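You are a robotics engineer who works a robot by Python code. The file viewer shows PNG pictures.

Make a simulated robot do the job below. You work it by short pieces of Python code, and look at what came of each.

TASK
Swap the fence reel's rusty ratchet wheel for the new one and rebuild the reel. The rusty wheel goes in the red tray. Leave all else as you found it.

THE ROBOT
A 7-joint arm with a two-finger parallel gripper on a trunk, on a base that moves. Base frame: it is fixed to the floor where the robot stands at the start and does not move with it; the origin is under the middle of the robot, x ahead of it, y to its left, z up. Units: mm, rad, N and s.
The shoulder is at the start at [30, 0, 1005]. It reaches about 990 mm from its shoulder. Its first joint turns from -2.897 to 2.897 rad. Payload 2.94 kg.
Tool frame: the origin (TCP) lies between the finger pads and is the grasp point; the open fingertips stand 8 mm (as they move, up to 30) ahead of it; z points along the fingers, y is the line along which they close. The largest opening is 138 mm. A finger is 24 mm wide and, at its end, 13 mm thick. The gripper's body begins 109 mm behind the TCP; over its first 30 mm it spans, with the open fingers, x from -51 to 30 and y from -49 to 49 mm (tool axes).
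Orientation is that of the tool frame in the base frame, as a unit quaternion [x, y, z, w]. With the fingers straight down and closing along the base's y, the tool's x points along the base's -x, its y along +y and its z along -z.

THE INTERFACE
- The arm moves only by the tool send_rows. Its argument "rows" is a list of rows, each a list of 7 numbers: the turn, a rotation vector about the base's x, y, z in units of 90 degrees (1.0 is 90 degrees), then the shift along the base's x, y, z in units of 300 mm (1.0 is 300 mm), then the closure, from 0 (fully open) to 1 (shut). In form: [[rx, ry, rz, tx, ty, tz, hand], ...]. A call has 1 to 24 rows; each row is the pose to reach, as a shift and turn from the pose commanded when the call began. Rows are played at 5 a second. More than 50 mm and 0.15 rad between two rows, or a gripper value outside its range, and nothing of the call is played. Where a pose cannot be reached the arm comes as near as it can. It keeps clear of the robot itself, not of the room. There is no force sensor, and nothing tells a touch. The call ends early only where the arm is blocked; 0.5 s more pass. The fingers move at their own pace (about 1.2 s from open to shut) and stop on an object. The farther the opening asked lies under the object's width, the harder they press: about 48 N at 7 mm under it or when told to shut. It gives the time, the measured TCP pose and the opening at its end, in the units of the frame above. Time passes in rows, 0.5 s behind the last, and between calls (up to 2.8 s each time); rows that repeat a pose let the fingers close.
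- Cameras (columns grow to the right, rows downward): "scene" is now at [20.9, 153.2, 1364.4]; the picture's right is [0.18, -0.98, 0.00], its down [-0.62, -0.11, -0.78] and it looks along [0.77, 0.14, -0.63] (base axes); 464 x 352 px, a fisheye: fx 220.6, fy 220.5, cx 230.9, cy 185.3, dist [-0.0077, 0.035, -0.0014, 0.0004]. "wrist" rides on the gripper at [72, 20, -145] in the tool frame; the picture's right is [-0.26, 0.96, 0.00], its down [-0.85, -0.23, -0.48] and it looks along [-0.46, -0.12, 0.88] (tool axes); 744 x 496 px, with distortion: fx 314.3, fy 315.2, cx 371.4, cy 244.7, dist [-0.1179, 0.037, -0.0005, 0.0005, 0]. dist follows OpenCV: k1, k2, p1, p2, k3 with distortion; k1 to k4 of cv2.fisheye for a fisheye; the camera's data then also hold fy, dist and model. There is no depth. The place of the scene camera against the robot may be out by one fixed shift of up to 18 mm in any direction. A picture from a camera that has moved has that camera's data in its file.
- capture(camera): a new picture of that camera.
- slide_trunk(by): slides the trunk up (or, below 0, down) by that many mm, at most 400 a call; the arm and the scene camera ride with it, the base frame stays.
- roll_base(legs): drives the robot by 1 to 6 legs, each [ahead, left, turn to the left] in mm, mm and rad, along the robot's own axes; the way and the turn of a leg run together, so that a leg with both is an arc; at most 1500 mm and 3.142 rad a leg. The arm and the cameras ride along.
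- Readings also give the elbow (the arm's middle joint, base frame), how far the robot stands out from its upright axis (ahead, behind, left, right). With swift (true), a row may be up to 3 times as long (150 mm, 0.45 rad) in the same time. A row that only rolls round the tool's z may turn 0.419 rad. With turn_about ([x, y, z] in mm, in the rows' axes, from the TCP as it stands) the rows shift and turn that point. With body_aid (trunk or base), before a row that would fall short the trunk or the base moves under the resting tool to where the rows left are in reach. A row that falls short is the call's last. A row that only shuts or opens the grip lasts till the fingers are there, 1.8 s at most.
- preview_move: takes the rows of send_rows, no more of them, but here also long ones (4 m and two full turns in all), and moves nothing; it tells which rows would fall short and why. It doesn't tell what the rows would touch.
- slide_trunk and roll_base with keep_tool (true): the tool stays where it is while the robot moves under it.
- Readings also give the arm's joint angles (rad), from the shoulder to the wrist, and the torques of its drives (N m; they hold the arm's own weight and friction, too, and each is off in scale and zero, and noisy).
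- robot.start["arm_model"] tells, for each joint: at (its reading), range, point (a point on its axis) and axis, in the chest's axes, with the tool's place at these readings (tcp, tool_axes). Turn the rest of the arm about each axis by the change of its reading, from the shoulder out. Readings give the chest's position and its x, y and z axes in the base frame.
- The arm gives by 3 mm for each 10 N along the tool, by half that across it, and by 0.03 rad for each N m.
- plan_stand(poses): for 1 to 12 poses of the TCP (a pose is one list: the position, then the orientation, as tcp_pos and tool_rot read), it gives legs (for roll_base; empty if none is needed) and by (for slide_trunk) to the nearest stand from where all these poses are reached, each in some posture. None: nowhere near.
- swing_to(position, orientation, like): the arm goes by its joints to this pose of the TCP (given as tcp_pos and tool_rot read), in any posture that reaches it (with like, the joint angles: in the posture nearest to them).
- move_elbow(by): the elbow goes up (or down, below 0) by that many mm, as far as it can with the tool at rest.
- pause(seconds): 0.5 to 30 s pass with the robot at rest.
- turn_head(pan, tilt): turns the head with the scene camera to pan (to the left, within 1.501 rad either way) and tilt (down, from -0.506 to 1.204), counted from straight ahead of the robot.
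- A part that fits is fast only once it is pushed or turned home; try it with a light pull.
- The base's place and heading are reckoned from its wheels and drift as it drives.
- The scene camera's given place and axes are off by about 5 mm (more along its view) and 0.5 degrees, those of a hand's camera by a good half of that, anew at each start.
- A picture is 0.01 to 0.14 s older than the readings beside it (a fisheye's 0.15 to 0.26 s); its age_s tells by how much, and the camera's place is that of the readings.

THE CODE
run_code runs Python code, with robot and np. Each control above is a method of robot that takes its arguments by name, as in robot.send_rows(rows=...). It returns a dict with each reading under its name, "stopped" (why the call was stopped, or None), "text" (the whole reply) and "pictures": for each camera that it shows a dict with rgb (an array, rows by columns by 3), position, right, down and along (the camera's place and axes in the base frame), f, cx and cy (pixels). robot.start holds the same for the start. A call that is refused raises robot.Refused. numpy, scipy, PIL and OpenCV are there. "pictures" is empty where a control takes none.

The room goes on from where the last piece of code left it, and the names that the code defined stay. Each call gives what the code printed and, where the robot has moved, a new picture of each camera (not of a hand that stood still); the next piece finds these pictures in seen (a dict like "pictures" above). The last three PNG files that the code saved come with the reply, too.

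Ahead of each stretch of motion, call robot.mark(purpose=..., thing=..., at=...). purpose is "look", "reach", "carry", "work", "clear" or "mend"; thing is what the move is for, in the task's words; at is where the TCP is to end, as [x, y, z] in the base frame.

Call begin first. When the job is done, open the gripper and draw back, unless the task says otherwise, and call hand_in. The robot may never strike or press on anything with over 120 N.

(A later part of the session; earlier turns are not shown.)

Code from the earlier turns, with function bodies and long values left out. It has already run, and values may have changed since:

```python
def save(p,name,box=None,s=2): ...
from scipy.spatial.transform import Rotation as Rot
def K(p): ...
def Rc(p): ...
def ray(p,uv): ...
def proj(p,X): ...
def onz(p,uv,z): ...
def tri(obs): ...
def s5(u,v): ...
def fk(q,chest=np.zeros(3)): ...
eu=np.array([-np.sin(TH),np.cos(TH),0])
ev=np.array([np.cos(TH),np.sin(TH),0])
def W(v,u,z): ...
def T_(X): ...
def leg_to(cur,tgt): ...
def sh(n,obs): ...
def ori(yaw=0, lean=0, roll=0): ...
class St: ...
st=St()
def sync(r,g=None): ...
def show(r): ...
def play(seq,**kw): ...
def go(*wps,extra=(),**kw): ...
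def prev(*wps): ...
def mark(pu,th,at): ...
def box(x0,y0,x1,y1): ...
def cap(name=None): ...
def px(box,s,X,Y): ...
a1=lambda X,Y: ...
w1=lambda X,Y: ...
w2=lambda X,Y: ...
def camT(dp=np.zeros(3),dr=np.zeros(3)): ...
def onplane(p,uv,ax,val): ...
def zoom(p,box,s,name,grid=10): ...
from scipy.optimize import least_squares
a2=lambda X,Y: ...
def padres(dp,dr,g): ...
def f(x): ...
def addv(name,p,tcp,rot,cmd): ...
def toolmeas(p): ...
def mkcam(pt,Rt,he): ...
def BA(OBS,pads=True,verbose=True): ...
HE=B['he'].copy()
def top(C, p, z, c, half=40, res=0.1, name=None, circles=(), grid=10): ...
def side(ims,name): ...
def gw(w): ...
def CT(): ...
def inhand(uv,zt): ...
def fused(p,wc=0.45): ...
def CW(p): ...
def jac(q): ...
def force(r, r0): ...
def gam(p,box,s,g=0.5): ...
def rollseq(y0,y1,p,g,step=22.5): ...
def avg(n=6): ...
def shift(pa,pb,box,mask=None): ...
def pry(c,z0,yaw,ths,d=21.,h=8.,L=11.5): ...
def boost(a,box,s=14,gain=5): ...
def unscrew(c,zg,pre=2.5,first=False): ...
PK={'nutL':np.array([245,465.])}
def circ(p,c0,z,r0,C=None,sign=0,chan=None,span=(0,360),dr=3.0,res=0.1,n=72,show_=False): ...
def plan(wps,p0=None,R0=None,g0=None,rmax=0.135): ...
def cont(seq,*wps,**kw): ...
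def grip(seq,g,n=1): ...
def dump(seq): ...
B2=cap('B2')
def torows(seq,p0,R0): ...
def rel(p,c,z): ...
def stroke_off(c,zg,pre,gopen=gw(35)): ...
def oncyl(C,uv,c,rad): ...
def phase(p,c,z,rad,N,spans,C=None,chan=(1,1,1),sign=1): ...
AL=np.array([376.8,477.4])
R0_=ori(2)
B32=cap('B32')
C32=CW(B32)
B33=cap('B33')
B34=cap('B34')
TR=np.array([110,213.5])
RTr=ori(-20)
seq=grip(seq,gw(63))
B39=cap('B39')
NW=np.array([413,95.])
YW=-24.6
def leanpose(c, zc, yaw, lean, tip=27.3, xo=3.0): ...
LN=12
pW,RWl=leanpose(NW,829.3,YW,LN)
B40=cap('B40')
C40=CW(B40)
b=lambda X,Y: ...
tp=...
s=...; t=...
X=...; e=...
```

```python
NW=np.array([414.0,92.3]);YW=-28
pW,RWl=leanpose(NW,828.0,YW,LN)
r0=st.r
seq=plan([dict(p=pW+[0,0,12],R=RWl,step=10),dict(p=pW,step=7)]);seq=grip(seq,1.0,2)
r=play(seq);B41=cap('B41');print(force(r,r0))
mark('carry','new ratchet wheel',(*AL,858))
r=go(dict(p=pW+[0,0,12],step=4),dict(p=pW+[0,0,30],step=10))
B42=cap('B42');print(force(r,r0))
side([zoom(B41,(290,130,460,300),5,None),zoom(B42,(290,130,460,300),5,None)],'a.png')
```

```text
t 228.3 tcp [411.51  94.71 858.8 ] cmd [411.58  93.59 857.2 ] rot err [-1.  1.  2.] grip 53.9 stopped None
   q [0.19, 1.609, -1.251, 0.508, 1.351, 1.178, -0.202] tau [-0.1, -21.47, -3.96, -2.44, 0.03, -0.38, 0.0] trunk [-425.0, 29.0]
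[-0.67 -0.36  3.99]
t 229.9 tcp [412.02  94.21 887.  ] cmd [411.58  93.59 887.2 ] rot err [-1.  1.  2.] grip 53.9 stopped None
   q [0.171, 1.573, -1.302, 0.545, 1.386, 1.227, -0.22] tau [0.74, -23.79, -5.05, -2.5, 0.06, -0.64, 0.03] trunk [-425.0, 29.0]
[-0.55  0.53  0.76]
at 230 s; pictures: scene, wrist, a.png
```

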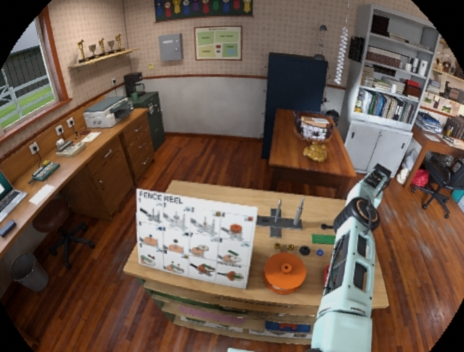

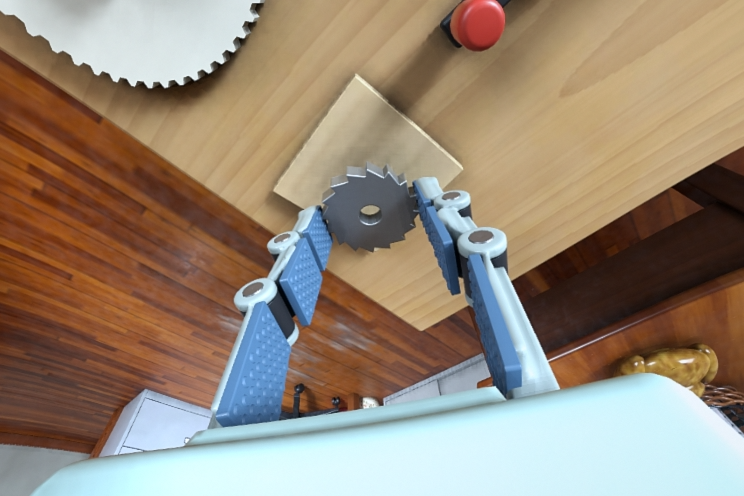

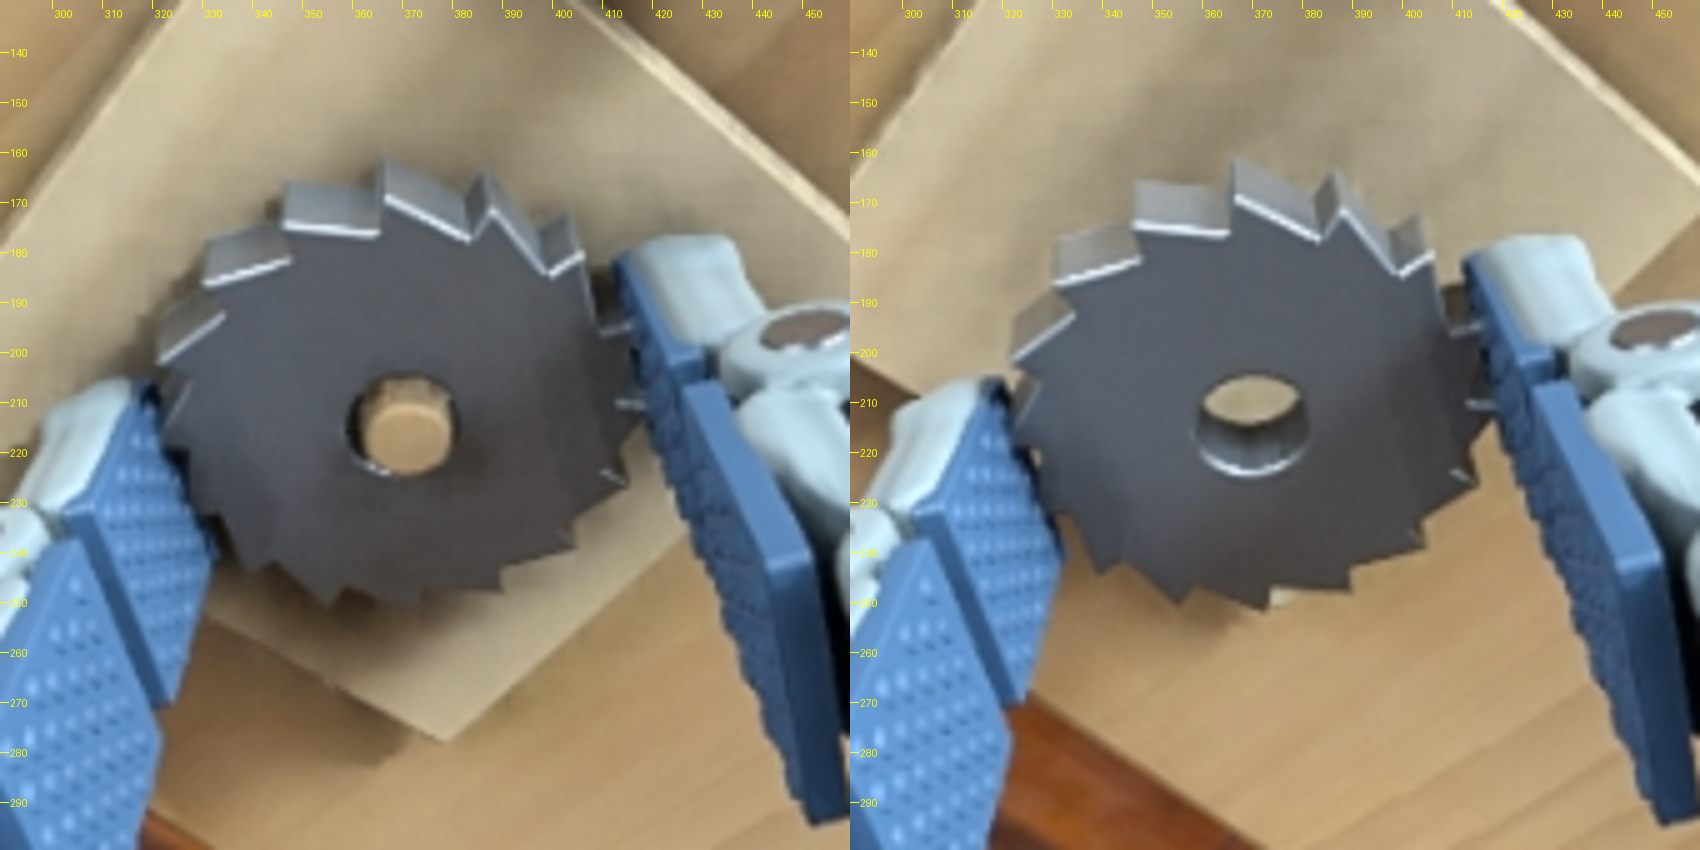

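```python
def fitring(uvs,rad,n0,c0,free_tilt=False):
    C=CT();d=np.atleast_2d(ray(C,uvs));o=C['position']
    def f(x):
        n=Rot.from_rotvec([x[3],x[4],0]).apply(n0) if free_tilt else n0
        t=((x[:3]-o)@n)/(d@n);return np.r_[np.linalg.norm(o+d*t[:,None]-x[:3],axis=1)-rad,x[3:]*(0.5 if free_tilt else 100)]
    s=least_squares(f,[*c0,0,0]);return s.x[:3],np.degrees(s.x[3:]),np.abs(s.fun).max()
b=lambda X,Y: px((290,130),5,X-850,Y)
tp=[b(*x) for x in [(1234,195),(1342,208),(1435,255),(1476,485),(1428,548),(1353,593),(1269,612),(1178,606),(1096,576),(1011,361),(1053,285),(1132,224)]]
nW=RWl.inv().apply([0,0,1.])
print(fitring(tp,27.85,nW,[2,0,22]),fitring(tp,27.85,nW,[2,0,22],True))
pt,Rt=fused(B41);print('from the grasp',Rt.inv().apply(W(*NW,836.8)-pt))
print('hole ray',inhand((370.2,214.4),22),inhand((370.2,214.4),21))
```

```text
(array([ 1.1 , -0.08, 21.61]), array([0., 0.]), np.float64(0.3540882626007935)) (array([ 0.81, -0.1 , 22.42]), array([ 0.81, -0.59]), np.float64(0.2582414524989751))
from the grasp [ 1.06 -0.06 21.62]
hole ray [ 0.99 -0.04 22.  ] [ 1.41  0.07 21.  ]
at 230 s; pictures: none, as the robot has not moved
```

```python
hW=np.array([1.1,-0.07,21.6]);RA=ori(-62,LN)
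def tcpfor(c,z,R,h): return T_(W(*c,z)-R.apply(h))
pA=tcpfor(AL,959.6,RA,hW);print(pA)
mark('carry','new ratchet wheel',tcpfor(AL,836,RA,hW))
wp=[dict(p=(390,130,1030),step=40,rad=60),dict(p=(pA[0],pA[1],1034),R=RA,step=44,rad=22),dict(p=pA+[0,0,18],step=16),dict(p=pA,step=5)]
prev(*wp)
r=go(*wp);D1=cap('D1');print(T_(toolmeas(D1)[0]))
side([zoom(D1,(290,110,460,300),5,None),zoom(D1,(350,195,390,235),18,None,5)],'a.png')
```

```text
[375.26 480.45 980.96]
rows 18
every row is in reach
t 233.7 tcp [375.69 482.   981.2 ] cmd [375.26 480.45 980.96] rot err [-3.  1.  2.] grip 53.9 stopped None
   q [-0.74, 1.429, -1.468, 1.122, 1.257, 1.382, 0.724] tau [0.38, -20.98, -8.97, -1.67, -0.32, -0.49, -0.02] trunk [-425.0, 29.0]
[374.96 481.25 981.18]
at 234 s; pictures: scene, wrist, a.png
```

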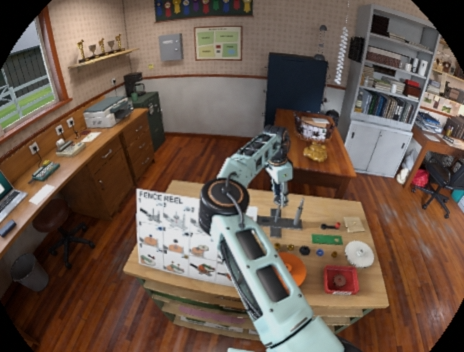

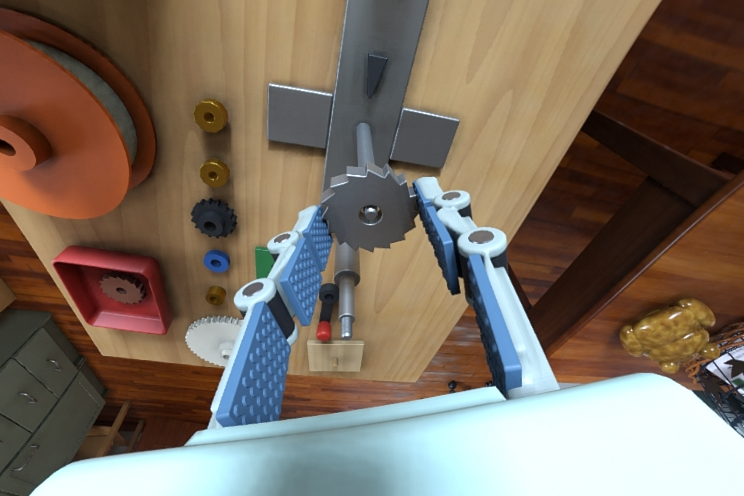

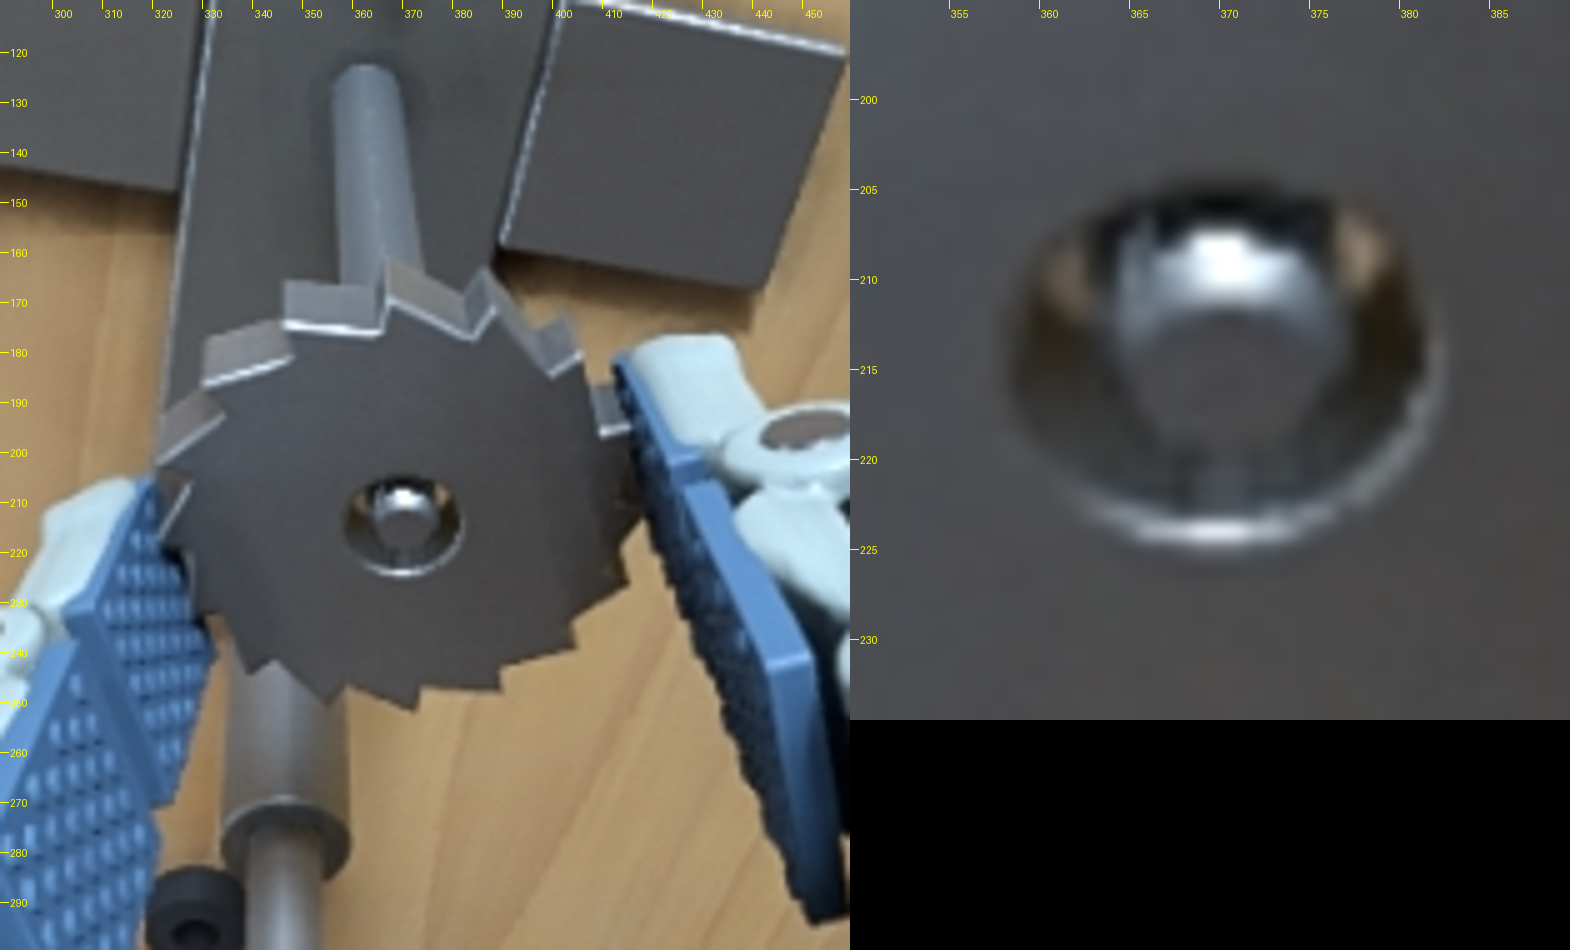

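```python
r0=st.r
pA=pA+[0.4,-0.7,0]
r=go(dict(p=pA+[0,0,-2],step=2),dict(p=pA+[0,0,-11],step=2.5));F=force(r,r0);D2=cap('D2');print(F,T_(toolmeas(D2)[0]))
if F[2]<6:
    r=go(dict(p=pA+[0,0,-25],step=6),dict(p=pA+[0,0,-108],step=14),dict(p=pA+[0,0,-123.6],step=5));print(force(r,r0))
D3=cap('D3');print(T_(toolmeas(D3)[0]))
side([zoom(D2,(340,185,400,245),10,None),zoom(D3,(290,110,460,300),5,None)],'a.png')
```

```text
t 235.1 tcp [375.85 479.78 970.3 ] cmd [375.66 479.75 969.96] rot err [-3.  1.  2.] grip 53.9 stopped None
   q [-0.738, 1.44, -1.454, 1.124, 1.262, 1.365, 0.724] tau [0.1, -20.55, -9.26, -1.6, -0.41, -0.55, 0.08] trunk [-425.0, 29.0]
[-0.03  0.06  0.21] [374.99 479.69 970.11]
t 238.0 tcp [376.55 478.91 857.9 ] cmd [375.66 479.75 857.36] rot err [-4.  2.  2.] grip 53.9 stopped None
   q [-0.719, 1.606, -1.372, 1.093, 1.361, 1.222, 0.75] tau [1.26, -20.97, -8.98, -1.11, -0.54, -0.58, -0.01] trunk [-425.0, 29.0]
[-0.01  1.12 -0.04]
[375.64 478.56 858.04]
at 238 s; pictures: scene, wrist, a.png
```

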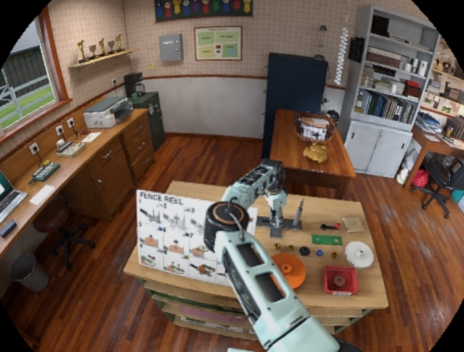

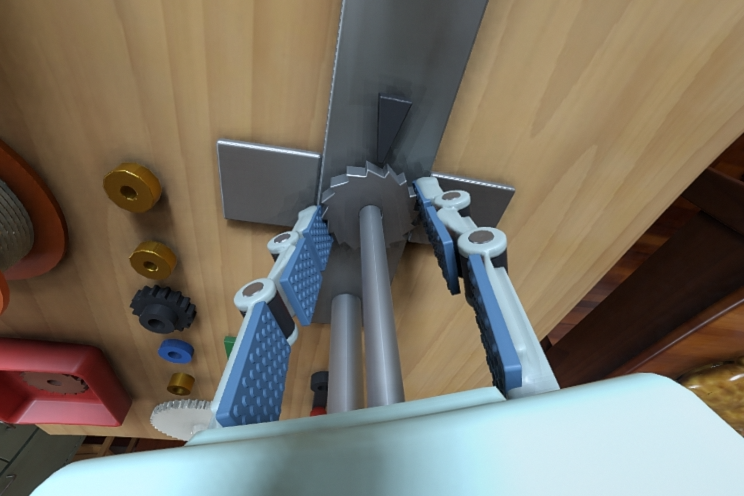

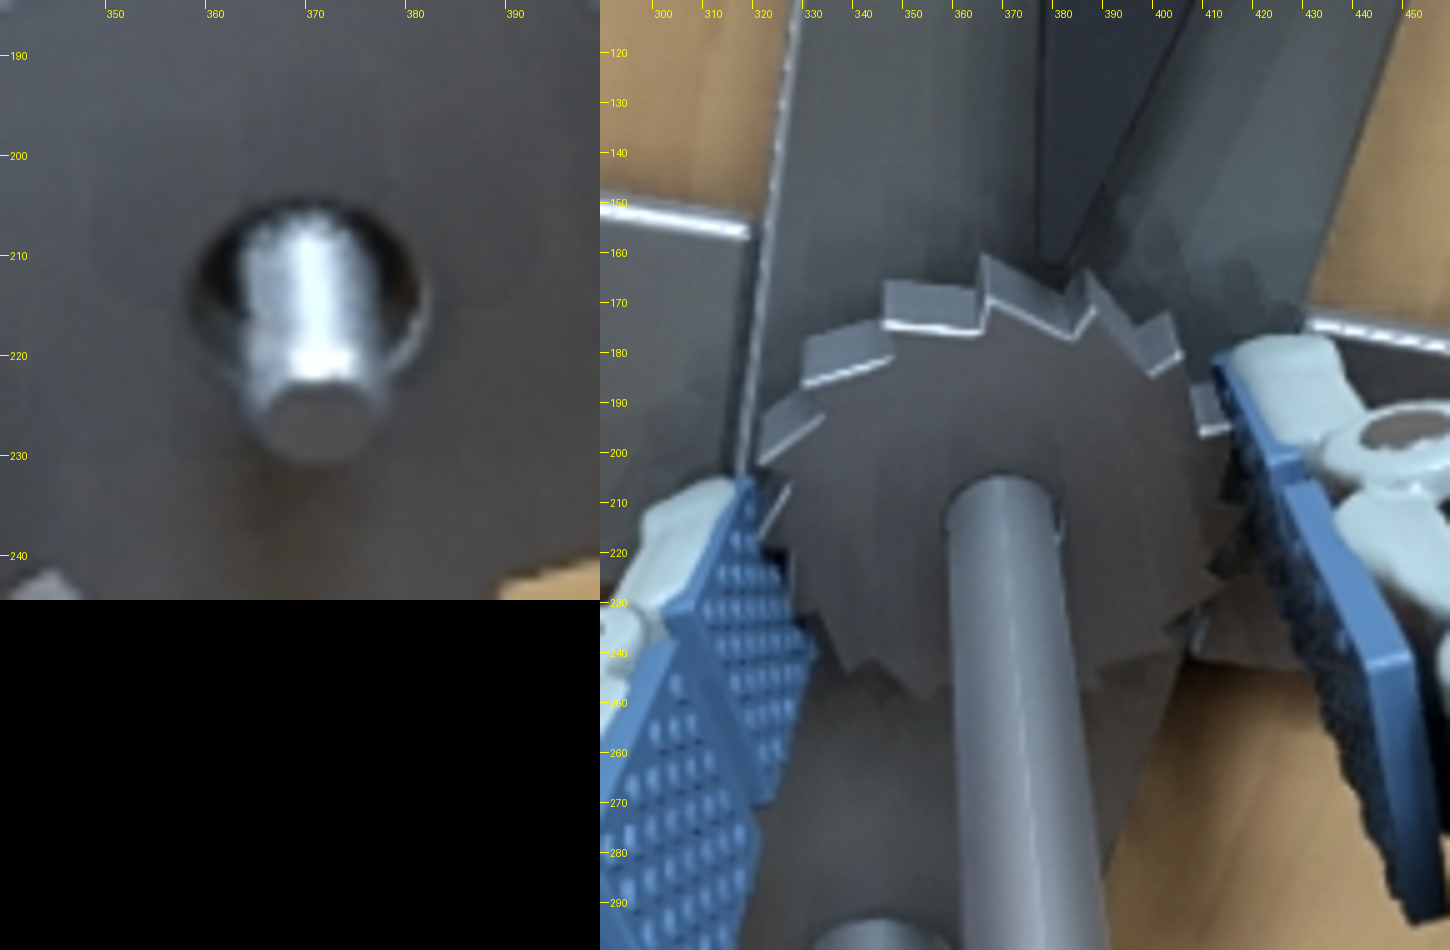

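```python
pE=T_(st.p)
r=go(dict(p=pE+[0,0,-2],step=2));print('seat',force(r,r0));D4=cap('D4');print(T_(toolmeas(D4)[0]))
r=play(grip([],gw(66)));D5=cap('D5');print('drop',shift(D4,D5,(340,160,400,190)))
mark('reach','brass bush of the fence reel',(*PK['bush'],851.3))
seq=plan([dict(p=pE+[0,0,20],step=14),dict(p=pE+[0,0,100],step=35),dict(p=(*AL,1012),R=ori(-50,4),step=35,rad=14),dict(p=(285,445,1008),R=ori(-30),step=44,rad=30,g=gw(50)),dict(p=(*PK['bush'],955),R=R0_,step=44,rad=45,g=gw(37)),dict(p=(*PK['bush'],875),step=32),dict(p=(*PK['bush'],851.3),step=10)])
seq=grip(seq,1.0,2);print(len(seq))
r=play(seq);D6=cap('D6')
def circT(p,c0,zt,r0,**kw):
    # circle on the tool-frame plane z=zt, via a stand-in camera whose bench frame is the tool frame turned over
    R=ori(0);pt=W(0,0,0);C=mkcam(pt,R,HE)
    c,rr,e=circ(p,(-c0[0],c0[1]),-zt,r0,C=C,**kw);return np.array([-c[0],c[1],zt]),rr,e
print('bush now',circT(D6,(0,0),16,6.4,dr=1.2),circT(D6,(0,0),16,12,dr=1.0,span=[(-60,60)]))
print('bush then',circT(B34,(0,0),16,6.4,dr=1.2))
side([zoom(D6,(330,180,410,250),9,None),zoom(B34,(330,180,410,250),9,None)],'a.png')
```

```text
t 238.6 tcp [376.45 478.89 857.4 ] cmd [375.66 479.75 855.36] rot err [-2. -2.  3.] grip 53.9 stopped None
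   q [-0.719, 1.606, -1.37, 1.093, 1.363, 1.22, 0.749] tau [0.63, -20.32, -7.75, -1.14, -0.34, -0.59, 0.01] trunk [-425.0, 29.0]
seat [-0.27  0.35  1.97]
[375.64 478.53 857.51]
t 239.4 tcp [376.77 480.28 855.6 ] cmd [375.66 479.75 855.36] rot err [-2. -2.  3.] grip 66.4 stopped None
   q [-0.717, 1.607, -1.368, 1.091, 1.363, 1.218, 0.75] tau [0.66, -19.24, -8.17, -0.49, -0.34, -0.15, 0.05] trunk [-425.0, 29.0]
drop [-0.23  1.1 ]
22
t 244.6 tcp [231.48 223.2  852.4 ] cmd [232.  222.  851.3] rot err [ 0.  4. -0.] grip 24.2 stopped None
   q [-0.356, 1.391, -1.166, 1.585, 1.379, 1.169, -1.182] tau [0.25, -17.62, -9.31, -2.92, -0.08, -0.18, 0.08] trunk [-425.0, 29.0]
bush now (array([ 0.16,  0.06, 16.  ]), np.float64(6.225449771735017), np.float64(0.004695840697932496)) (array([ 0.4 ,  0.09, 16.  ]), np.float64(11.924495884945905), np.float64(0.009458821721122668))
bush then (array([ 0.1 , -0.12, 16.  ]), np.float64(6.5453753144330635), np.float64(0.09407638224375381))
at 245 s; pictures: scene, wrist, a.png
```

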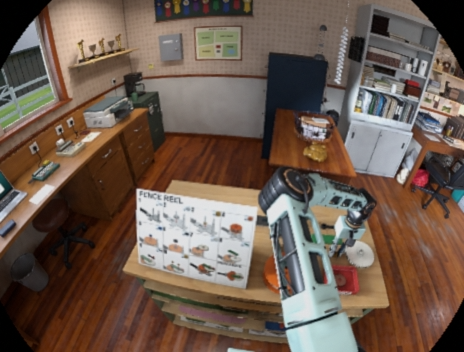

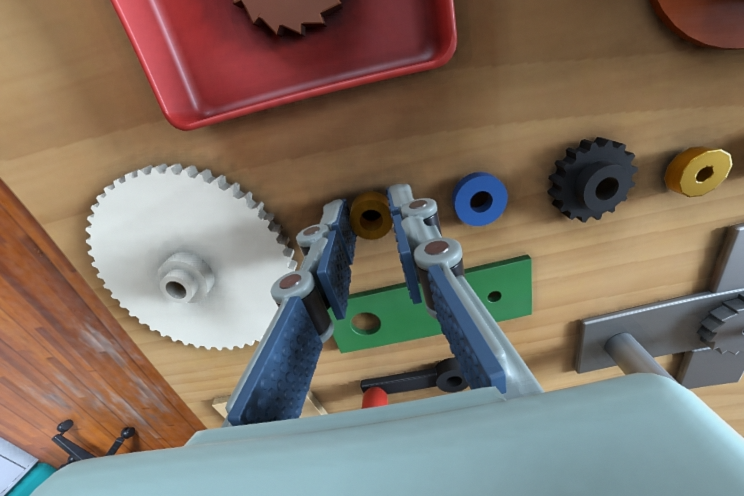

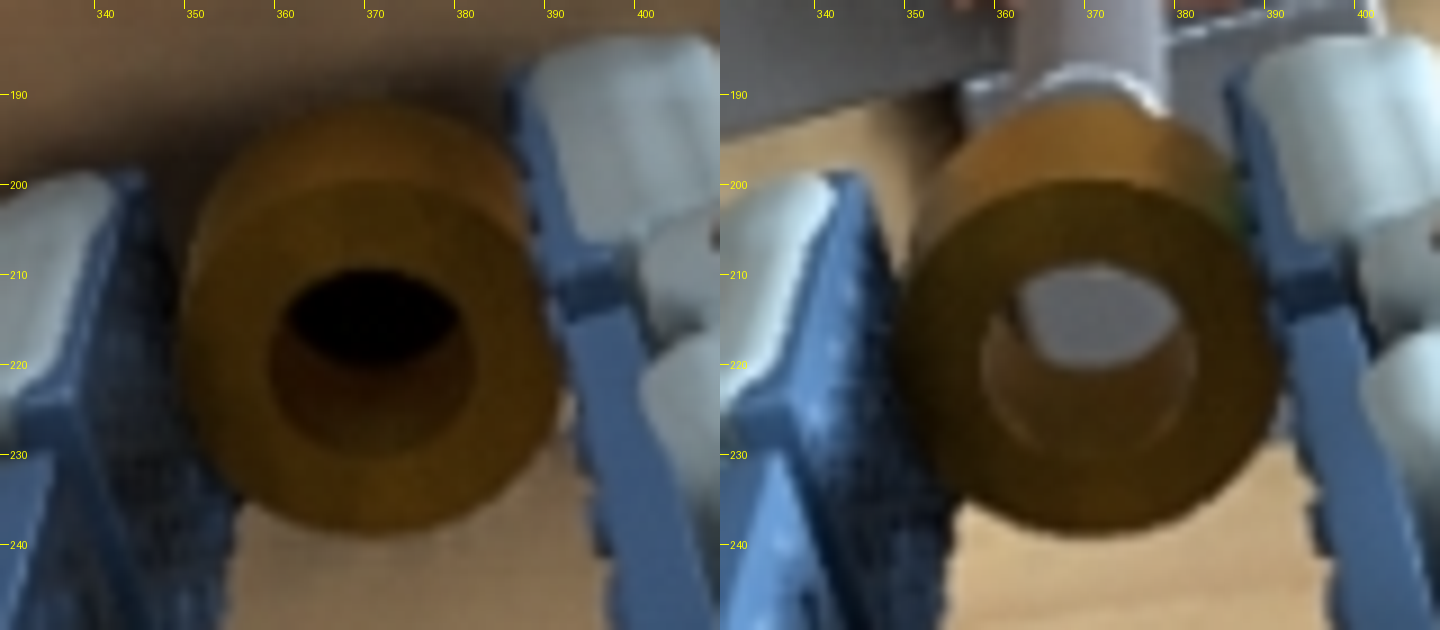

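```python
mark('carry','brass bush of the fence reel',(*AL,866))
AC=np.array([376.8,477.1])
r=go(dict(p=(*PK['bush'],875),step=14),dict(p=(*PK['bush'],960),step=44,rad=45),dict(p=(290,445,1008),step=44,rad=30),dict(p=(*AC,1008),step=36,rad=8),dict(p=(*AC,996),step=10),dict(p=(*AC,979),step=5))
D7=cap('D7');print(T_(toolmeas(D7)[0]));r0=st.r
side([zoom(D7,(290,110,460,300),5,None),zoom(D7,(350,200,390,240),18,None,5)],'a.png')
C=CW(D7);side([top(C,D7,827,(377,470),(100,130),0.33),top(C32,B32,827,(377,470),(100,130),0.33)],'b.png')
```

```text
t 248.3 tcp [376.79 478.24 979.2 ] cmd [376.8 477.1 979. ] rot err [ 0.  4. -0.] grip 24.2 stopped None
   q [-0.565, 1.351, -1.293, 0.981, 1.23, 1.471, -0.398] tau [0.25, -21.27, -7.56, -2.47, -0.13, -0.26, 0.04] trunk [-425.0, 29.0]
[376.33 478.3  979.  ]
at 248 s; pictures: scene, wrist, a.png, b.png
```

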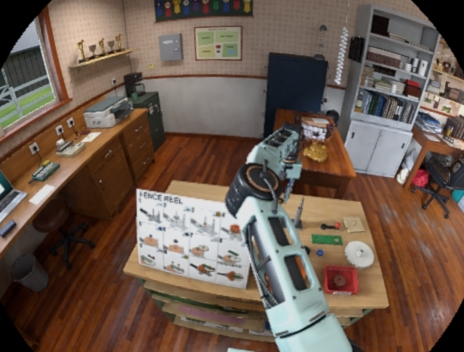

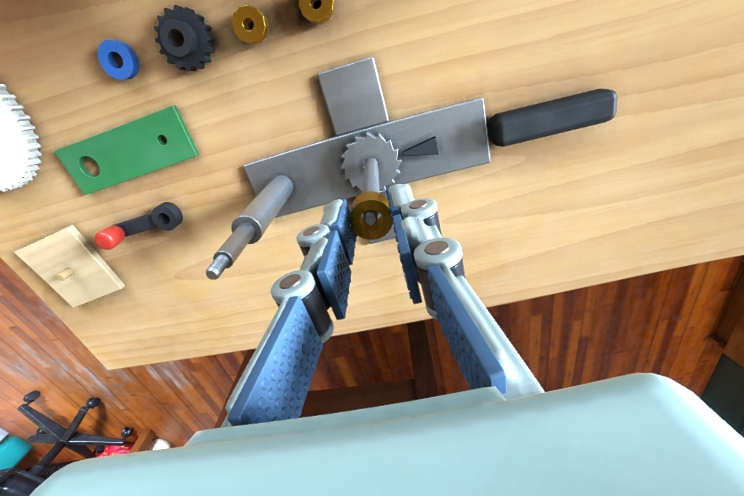

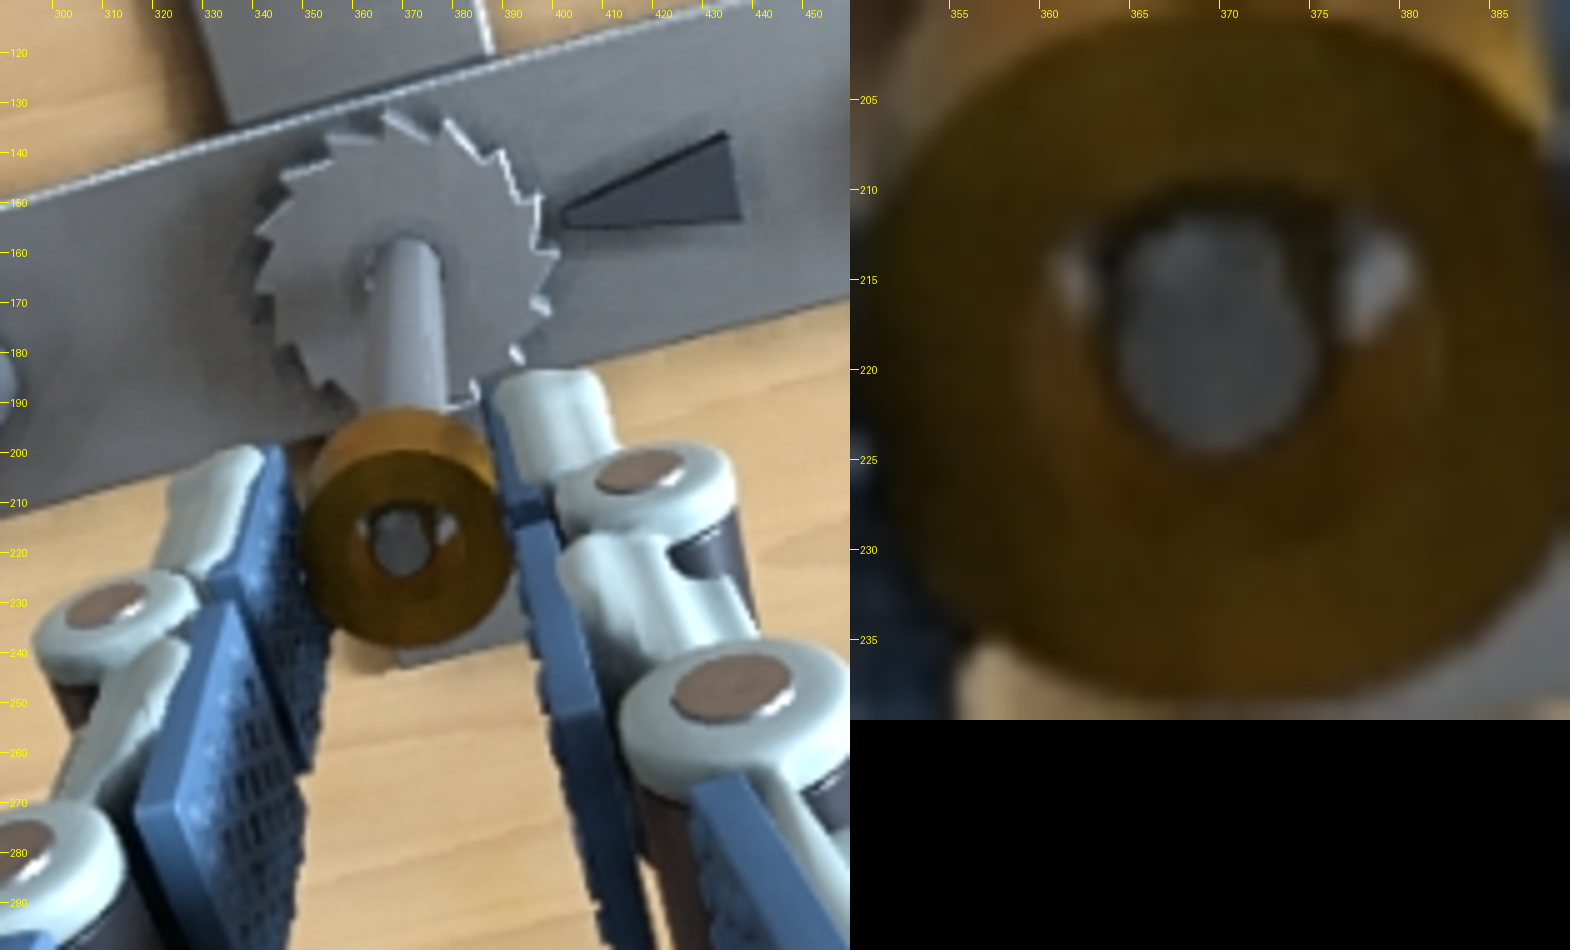

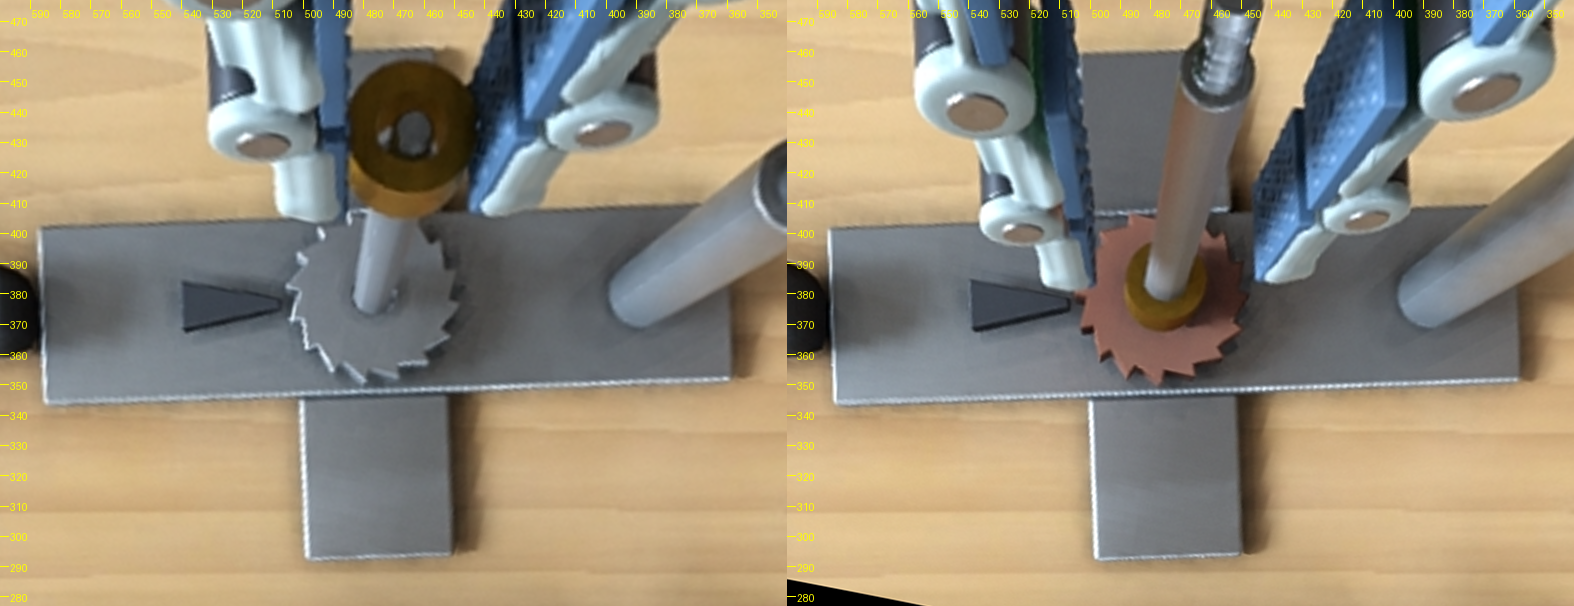

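```python
def corr(pin_t,hole_t,R=None,k=0.85):
    d=(R or st.R).apply([pin_t[0]-hole_t[0],pin_t[1]-hole_t[1],0]);return k*np.array([d@ev,d@eu])
pin=inhand((369.9,219.2),979.1-959.6);dc=corr(pin,(0.15,0));print(pin,dc)
def slide(c,z0,zs,zend,r0,fast=14):
    # ease over the shoulder (reached at TCP height zs), check the force, then run down to zend
    r=go(dict(p=(*c,z0-1.5),step=2),dict(p=(*c,zs-5.5),step=2.5));F=force(r,r0);print('shoulder F',F)
    if F[2]>5: return False
    wp=[dict(p=(*c,zend+8),step=fast),dict(p=(*c,zend),step=4)] if zs-5.5-zend>16 else [dict(p=(*c,zend),step=4)]
    r=go(*wp);print('end F',force(r,r0));return True
c=AC+dc
ok=slide(c,979,975.2,865.0,r0)
D8=cap('D8');print(ok,T_(toolmeas(D8)[0]))
side([zoom(D8,(300,130,450,290),5,None),zoom(B33,(300,130,450,290),5,None)],'a.png')
```

```text
[-0.7  -0.67 19.5 ] [ 0.74 -0.54]
t 249.5 tcp [377.71 476.8  975.7 ] cmd [377.54 476.56 969.7 ] rot err [ 2.  4. -0.] grip 24.2 stopped None
   q [-0.557, 1.356, -1.286, 0.97, 1.23, 1.47, -0.396] tau [1.21, -15.59, -3.96, -2.6, 0.12, -0.83, -0.02] trunk [-425.0, 29.0]
shoulder F [-2.64  0.07 10.89]
False [376.98 476.29 975.52]
at 250 s; pictures: scene, wrist, a.png
```

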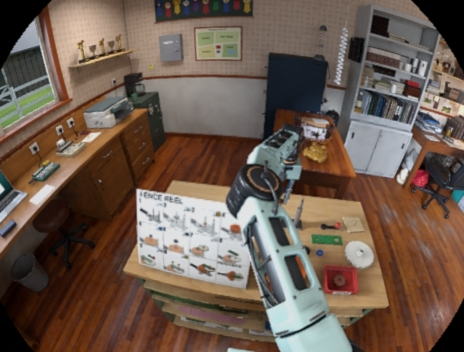

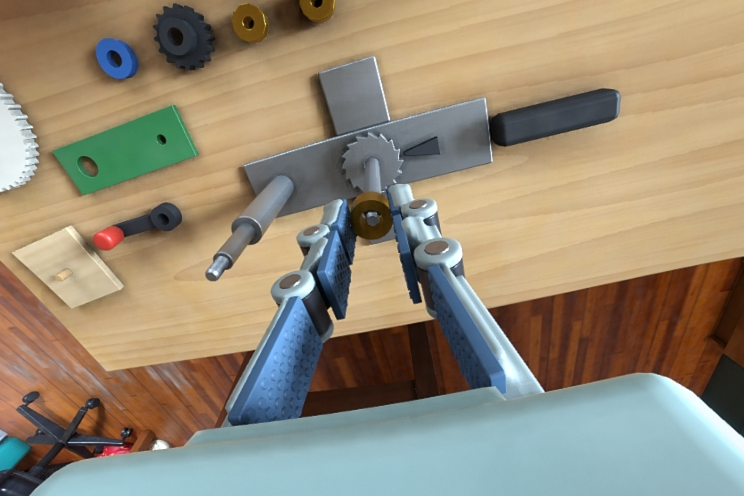

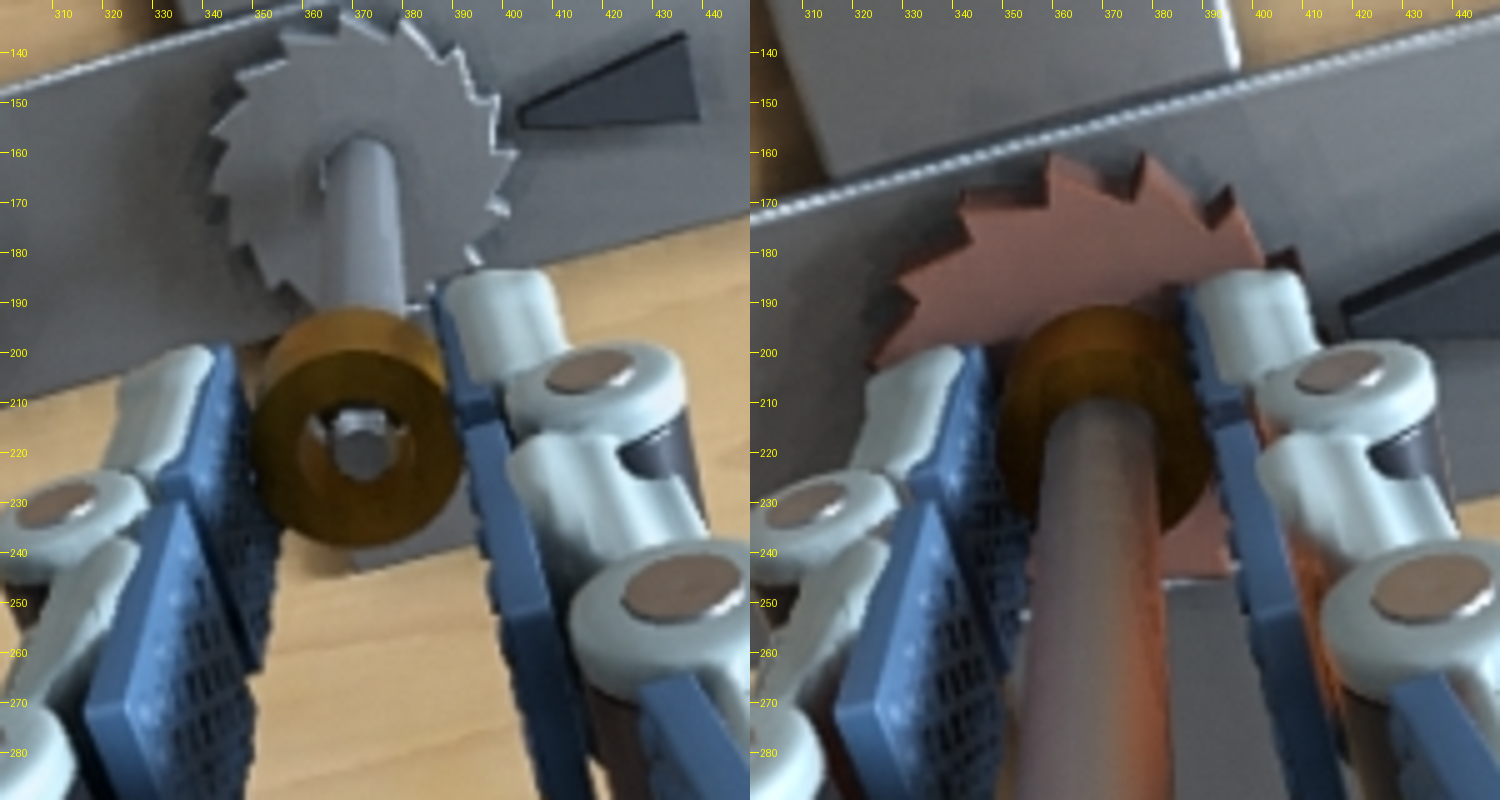

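```python
pin=circT(D8,(0,0.8),975.5-959.6,3.1,dr=0.8,chan=[0,0,1],span=[(-90,90)])
print(pin,inhand((371.9,220.3),15.9))
zoom(D8,(350,200,390,240),18,'b.png',5)
c=c+np.array([0,0.95])
r=go(dict(p=(*(c-[0,0.3]),972),step=1.5),dict(p=(*c,971),step=1));F=force(r,r0);print(F)
D9=cap('D9');print(T_(toolmeas(D9)[0]))
zoom(D9,(350,200,390,240),18,'a.png',5)
```

```text
(array([ 0.2 ,  1.01, 15.9 ]), np.float64(3.3959636509585764), np.float64(0.05286263037683314)) [-0.07  0.63 15.9 ]
t 250.4 tcp [377.79 476.92 975.7 ] cmd [377.54 477.51 971.  ] rot err [-2.  4. -0.] grip 24.2 stopped None
   q [-0.559, 1.354, -1.286, 0.972, 1.227, 1.468, -0.394] tau [0.13, -16.46, -4.36, -2.85, 0.41, -0.56, 0.02] trunk [-425.0, 29.0]
[-2.04 -1.19  9.21]
[376.95 477.03 975.62]
at 250 s; pictures: scene, wrist, b.png, a.png
```

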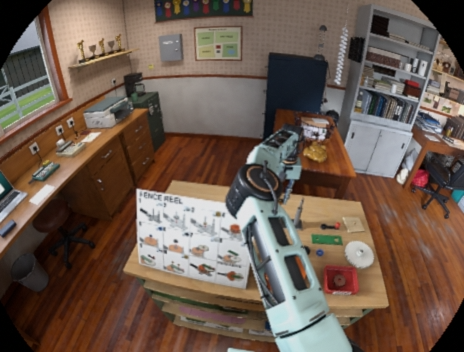

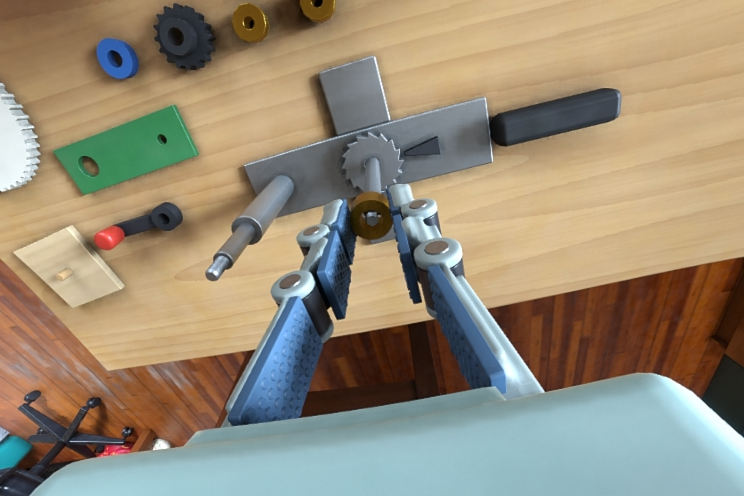

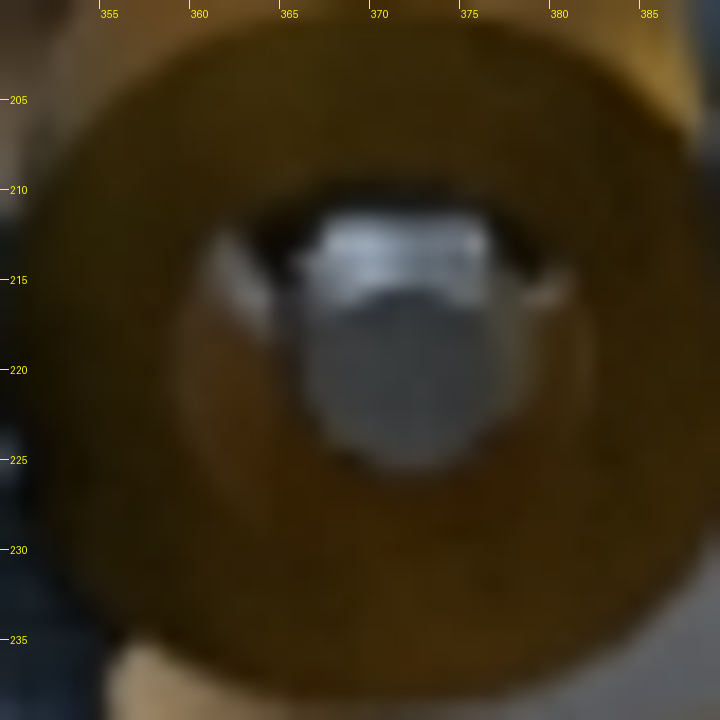

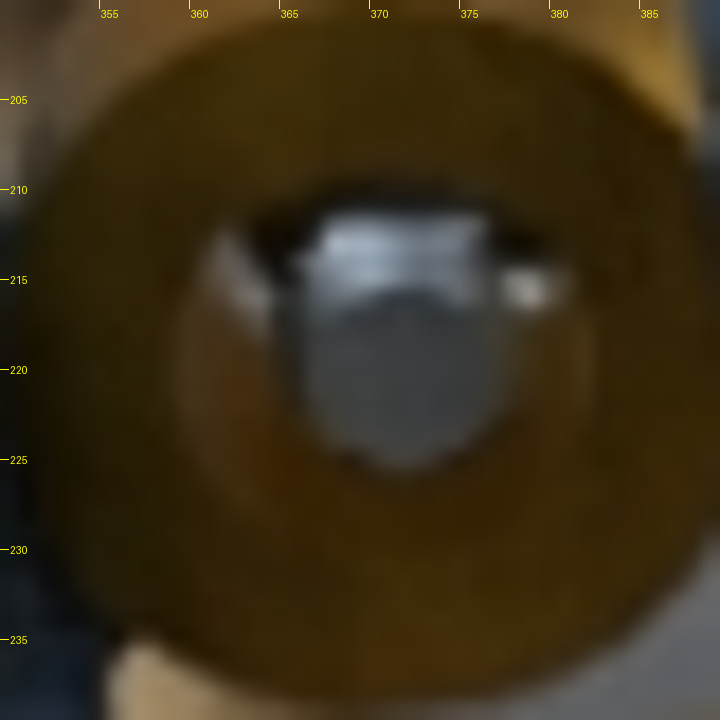

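```python
c=c+np.array([0.0,-0.2])
r=go(dict(p=(*c,977.2),step=3));F=force(r,r0);print(F)
D10=cap('D10');print(T_(toolmeas(D10)[0]))
zoom(D10,(350,200,390,240),18,'a.png',5)
```

```text
t 251.6 tcp [379.08 477.09 978.8 ] cmd [377.54 477.31 977.2 ] rot err [ 0.  4. -0.] grip 24.2 stopped None
   q [-0.562, 1.349, -1.285, 0.976, 1.223, 1.468, -0.394] tau [0.06, -21.99, -7.52, -3.15, -0.05, -0.21, 0.0] trunk [-425.0, 29.0]
[-0.09 -0.49 -1.07]
[377.87 477.44 977.68]
at 252 s; pictures: scene, wrist, a.png
```

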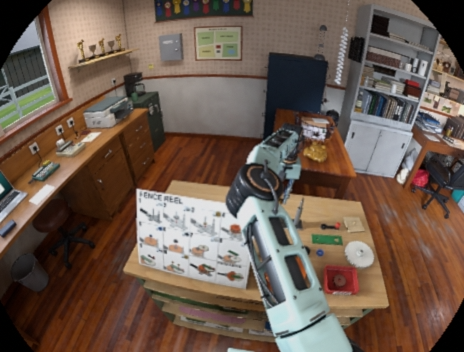

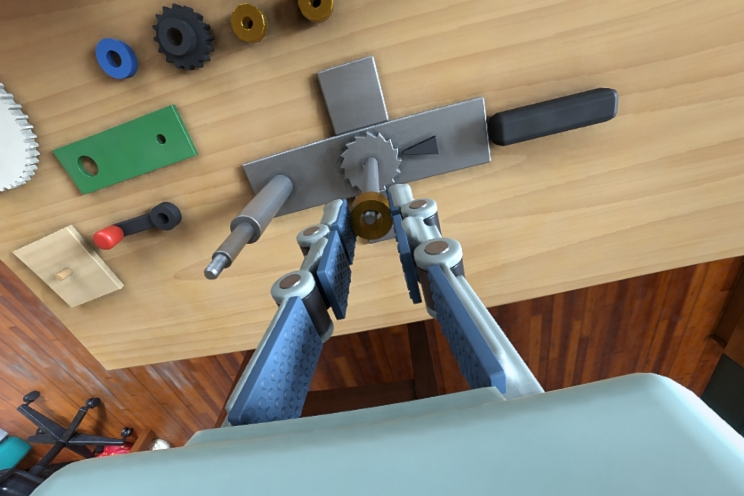

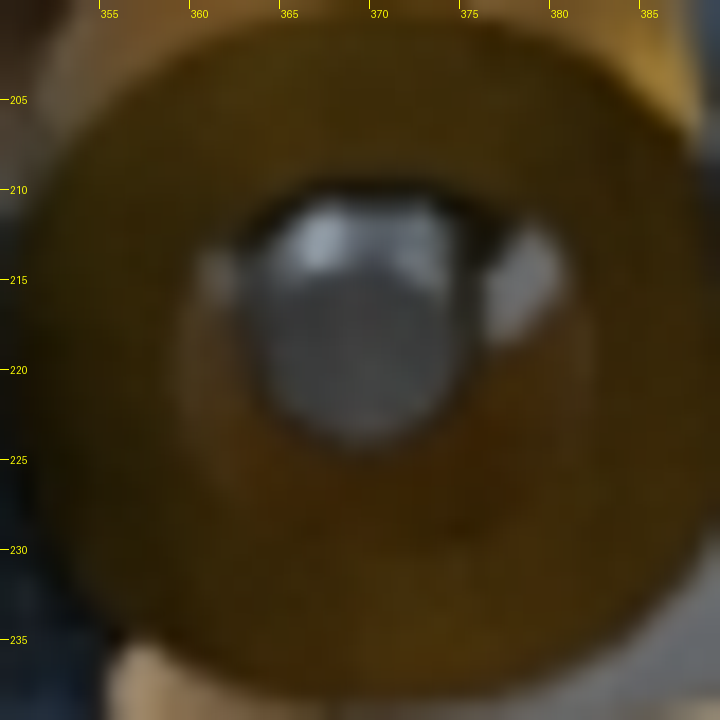

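```python
print(inhand((369.4,219.0),17.9))
def wiggle(c,z,rads,R=None,a0=0):
    return [(W(c[0]+rr*np.cos(a0+k*np.pi/3),c[1]+rr*np.sin(a0+k*np.pi/3),z),R or st.R,st.g) for k,rr in enumerate(rads)]
c=np.array([377.3,476.95])
r=go(dict(p=(*c,976.3),step=1.5),dict(p=(*c,971.5),step=2));F=force(r,r0);print(F)
if F[2]>3.5:
    seq=wiggle(c,973.5,[0.5,0.8,1.0,1.0,1.1,1.2,1.3,1.3,1.0])+[(W(*c,972.5),st.R,st.g),(W(*c,971),st.R,st.g)]
    r=play(seq);F=force(r,r0);print('after wiggle',F)
D11=cap('D11');print(T_(toolmeas(D11)[0]))
zoom(D11,(350,200,390,240),18,'a.png',5)
```

```text
[ 0.17 -0.71 17.9 ]
t 252.7 tcp [376.81 478.15 976.2 ] cmd [377.3  476.95 971.5 ] rot err [ 0.  2. -0.] grip 24.2 stopped None
   q [-0.56, 1.351, -1.281, 0.974, 1.223, 1.463, -0.394] tau [1.27, -17.97, -5.22, -2.69, -0.2, -0.18, 0.11] trunk [-425.0, 29.0]
[-0.09  0.39  5.85]
t 255.2 tcp [376.4  477.65 976.1 ] cmd [377.3  476.95 971.  ] rot err [ 0.  2. -0.] grip 24.2 stopped None
   q [-0.56, 1.349, -1.276, 0.977, 1.22, 1.461, -0.396] tau [1.69, -16.43, -4.43, -2.57, -0.12, -0.24, 0.03] trunk [-425.0, 29.0]
after wiggle [-0.51  0.56  8.6 ]
[376.44 477.02 976.  ]
at 255 s; pictures: scene, wrist, a.png
```

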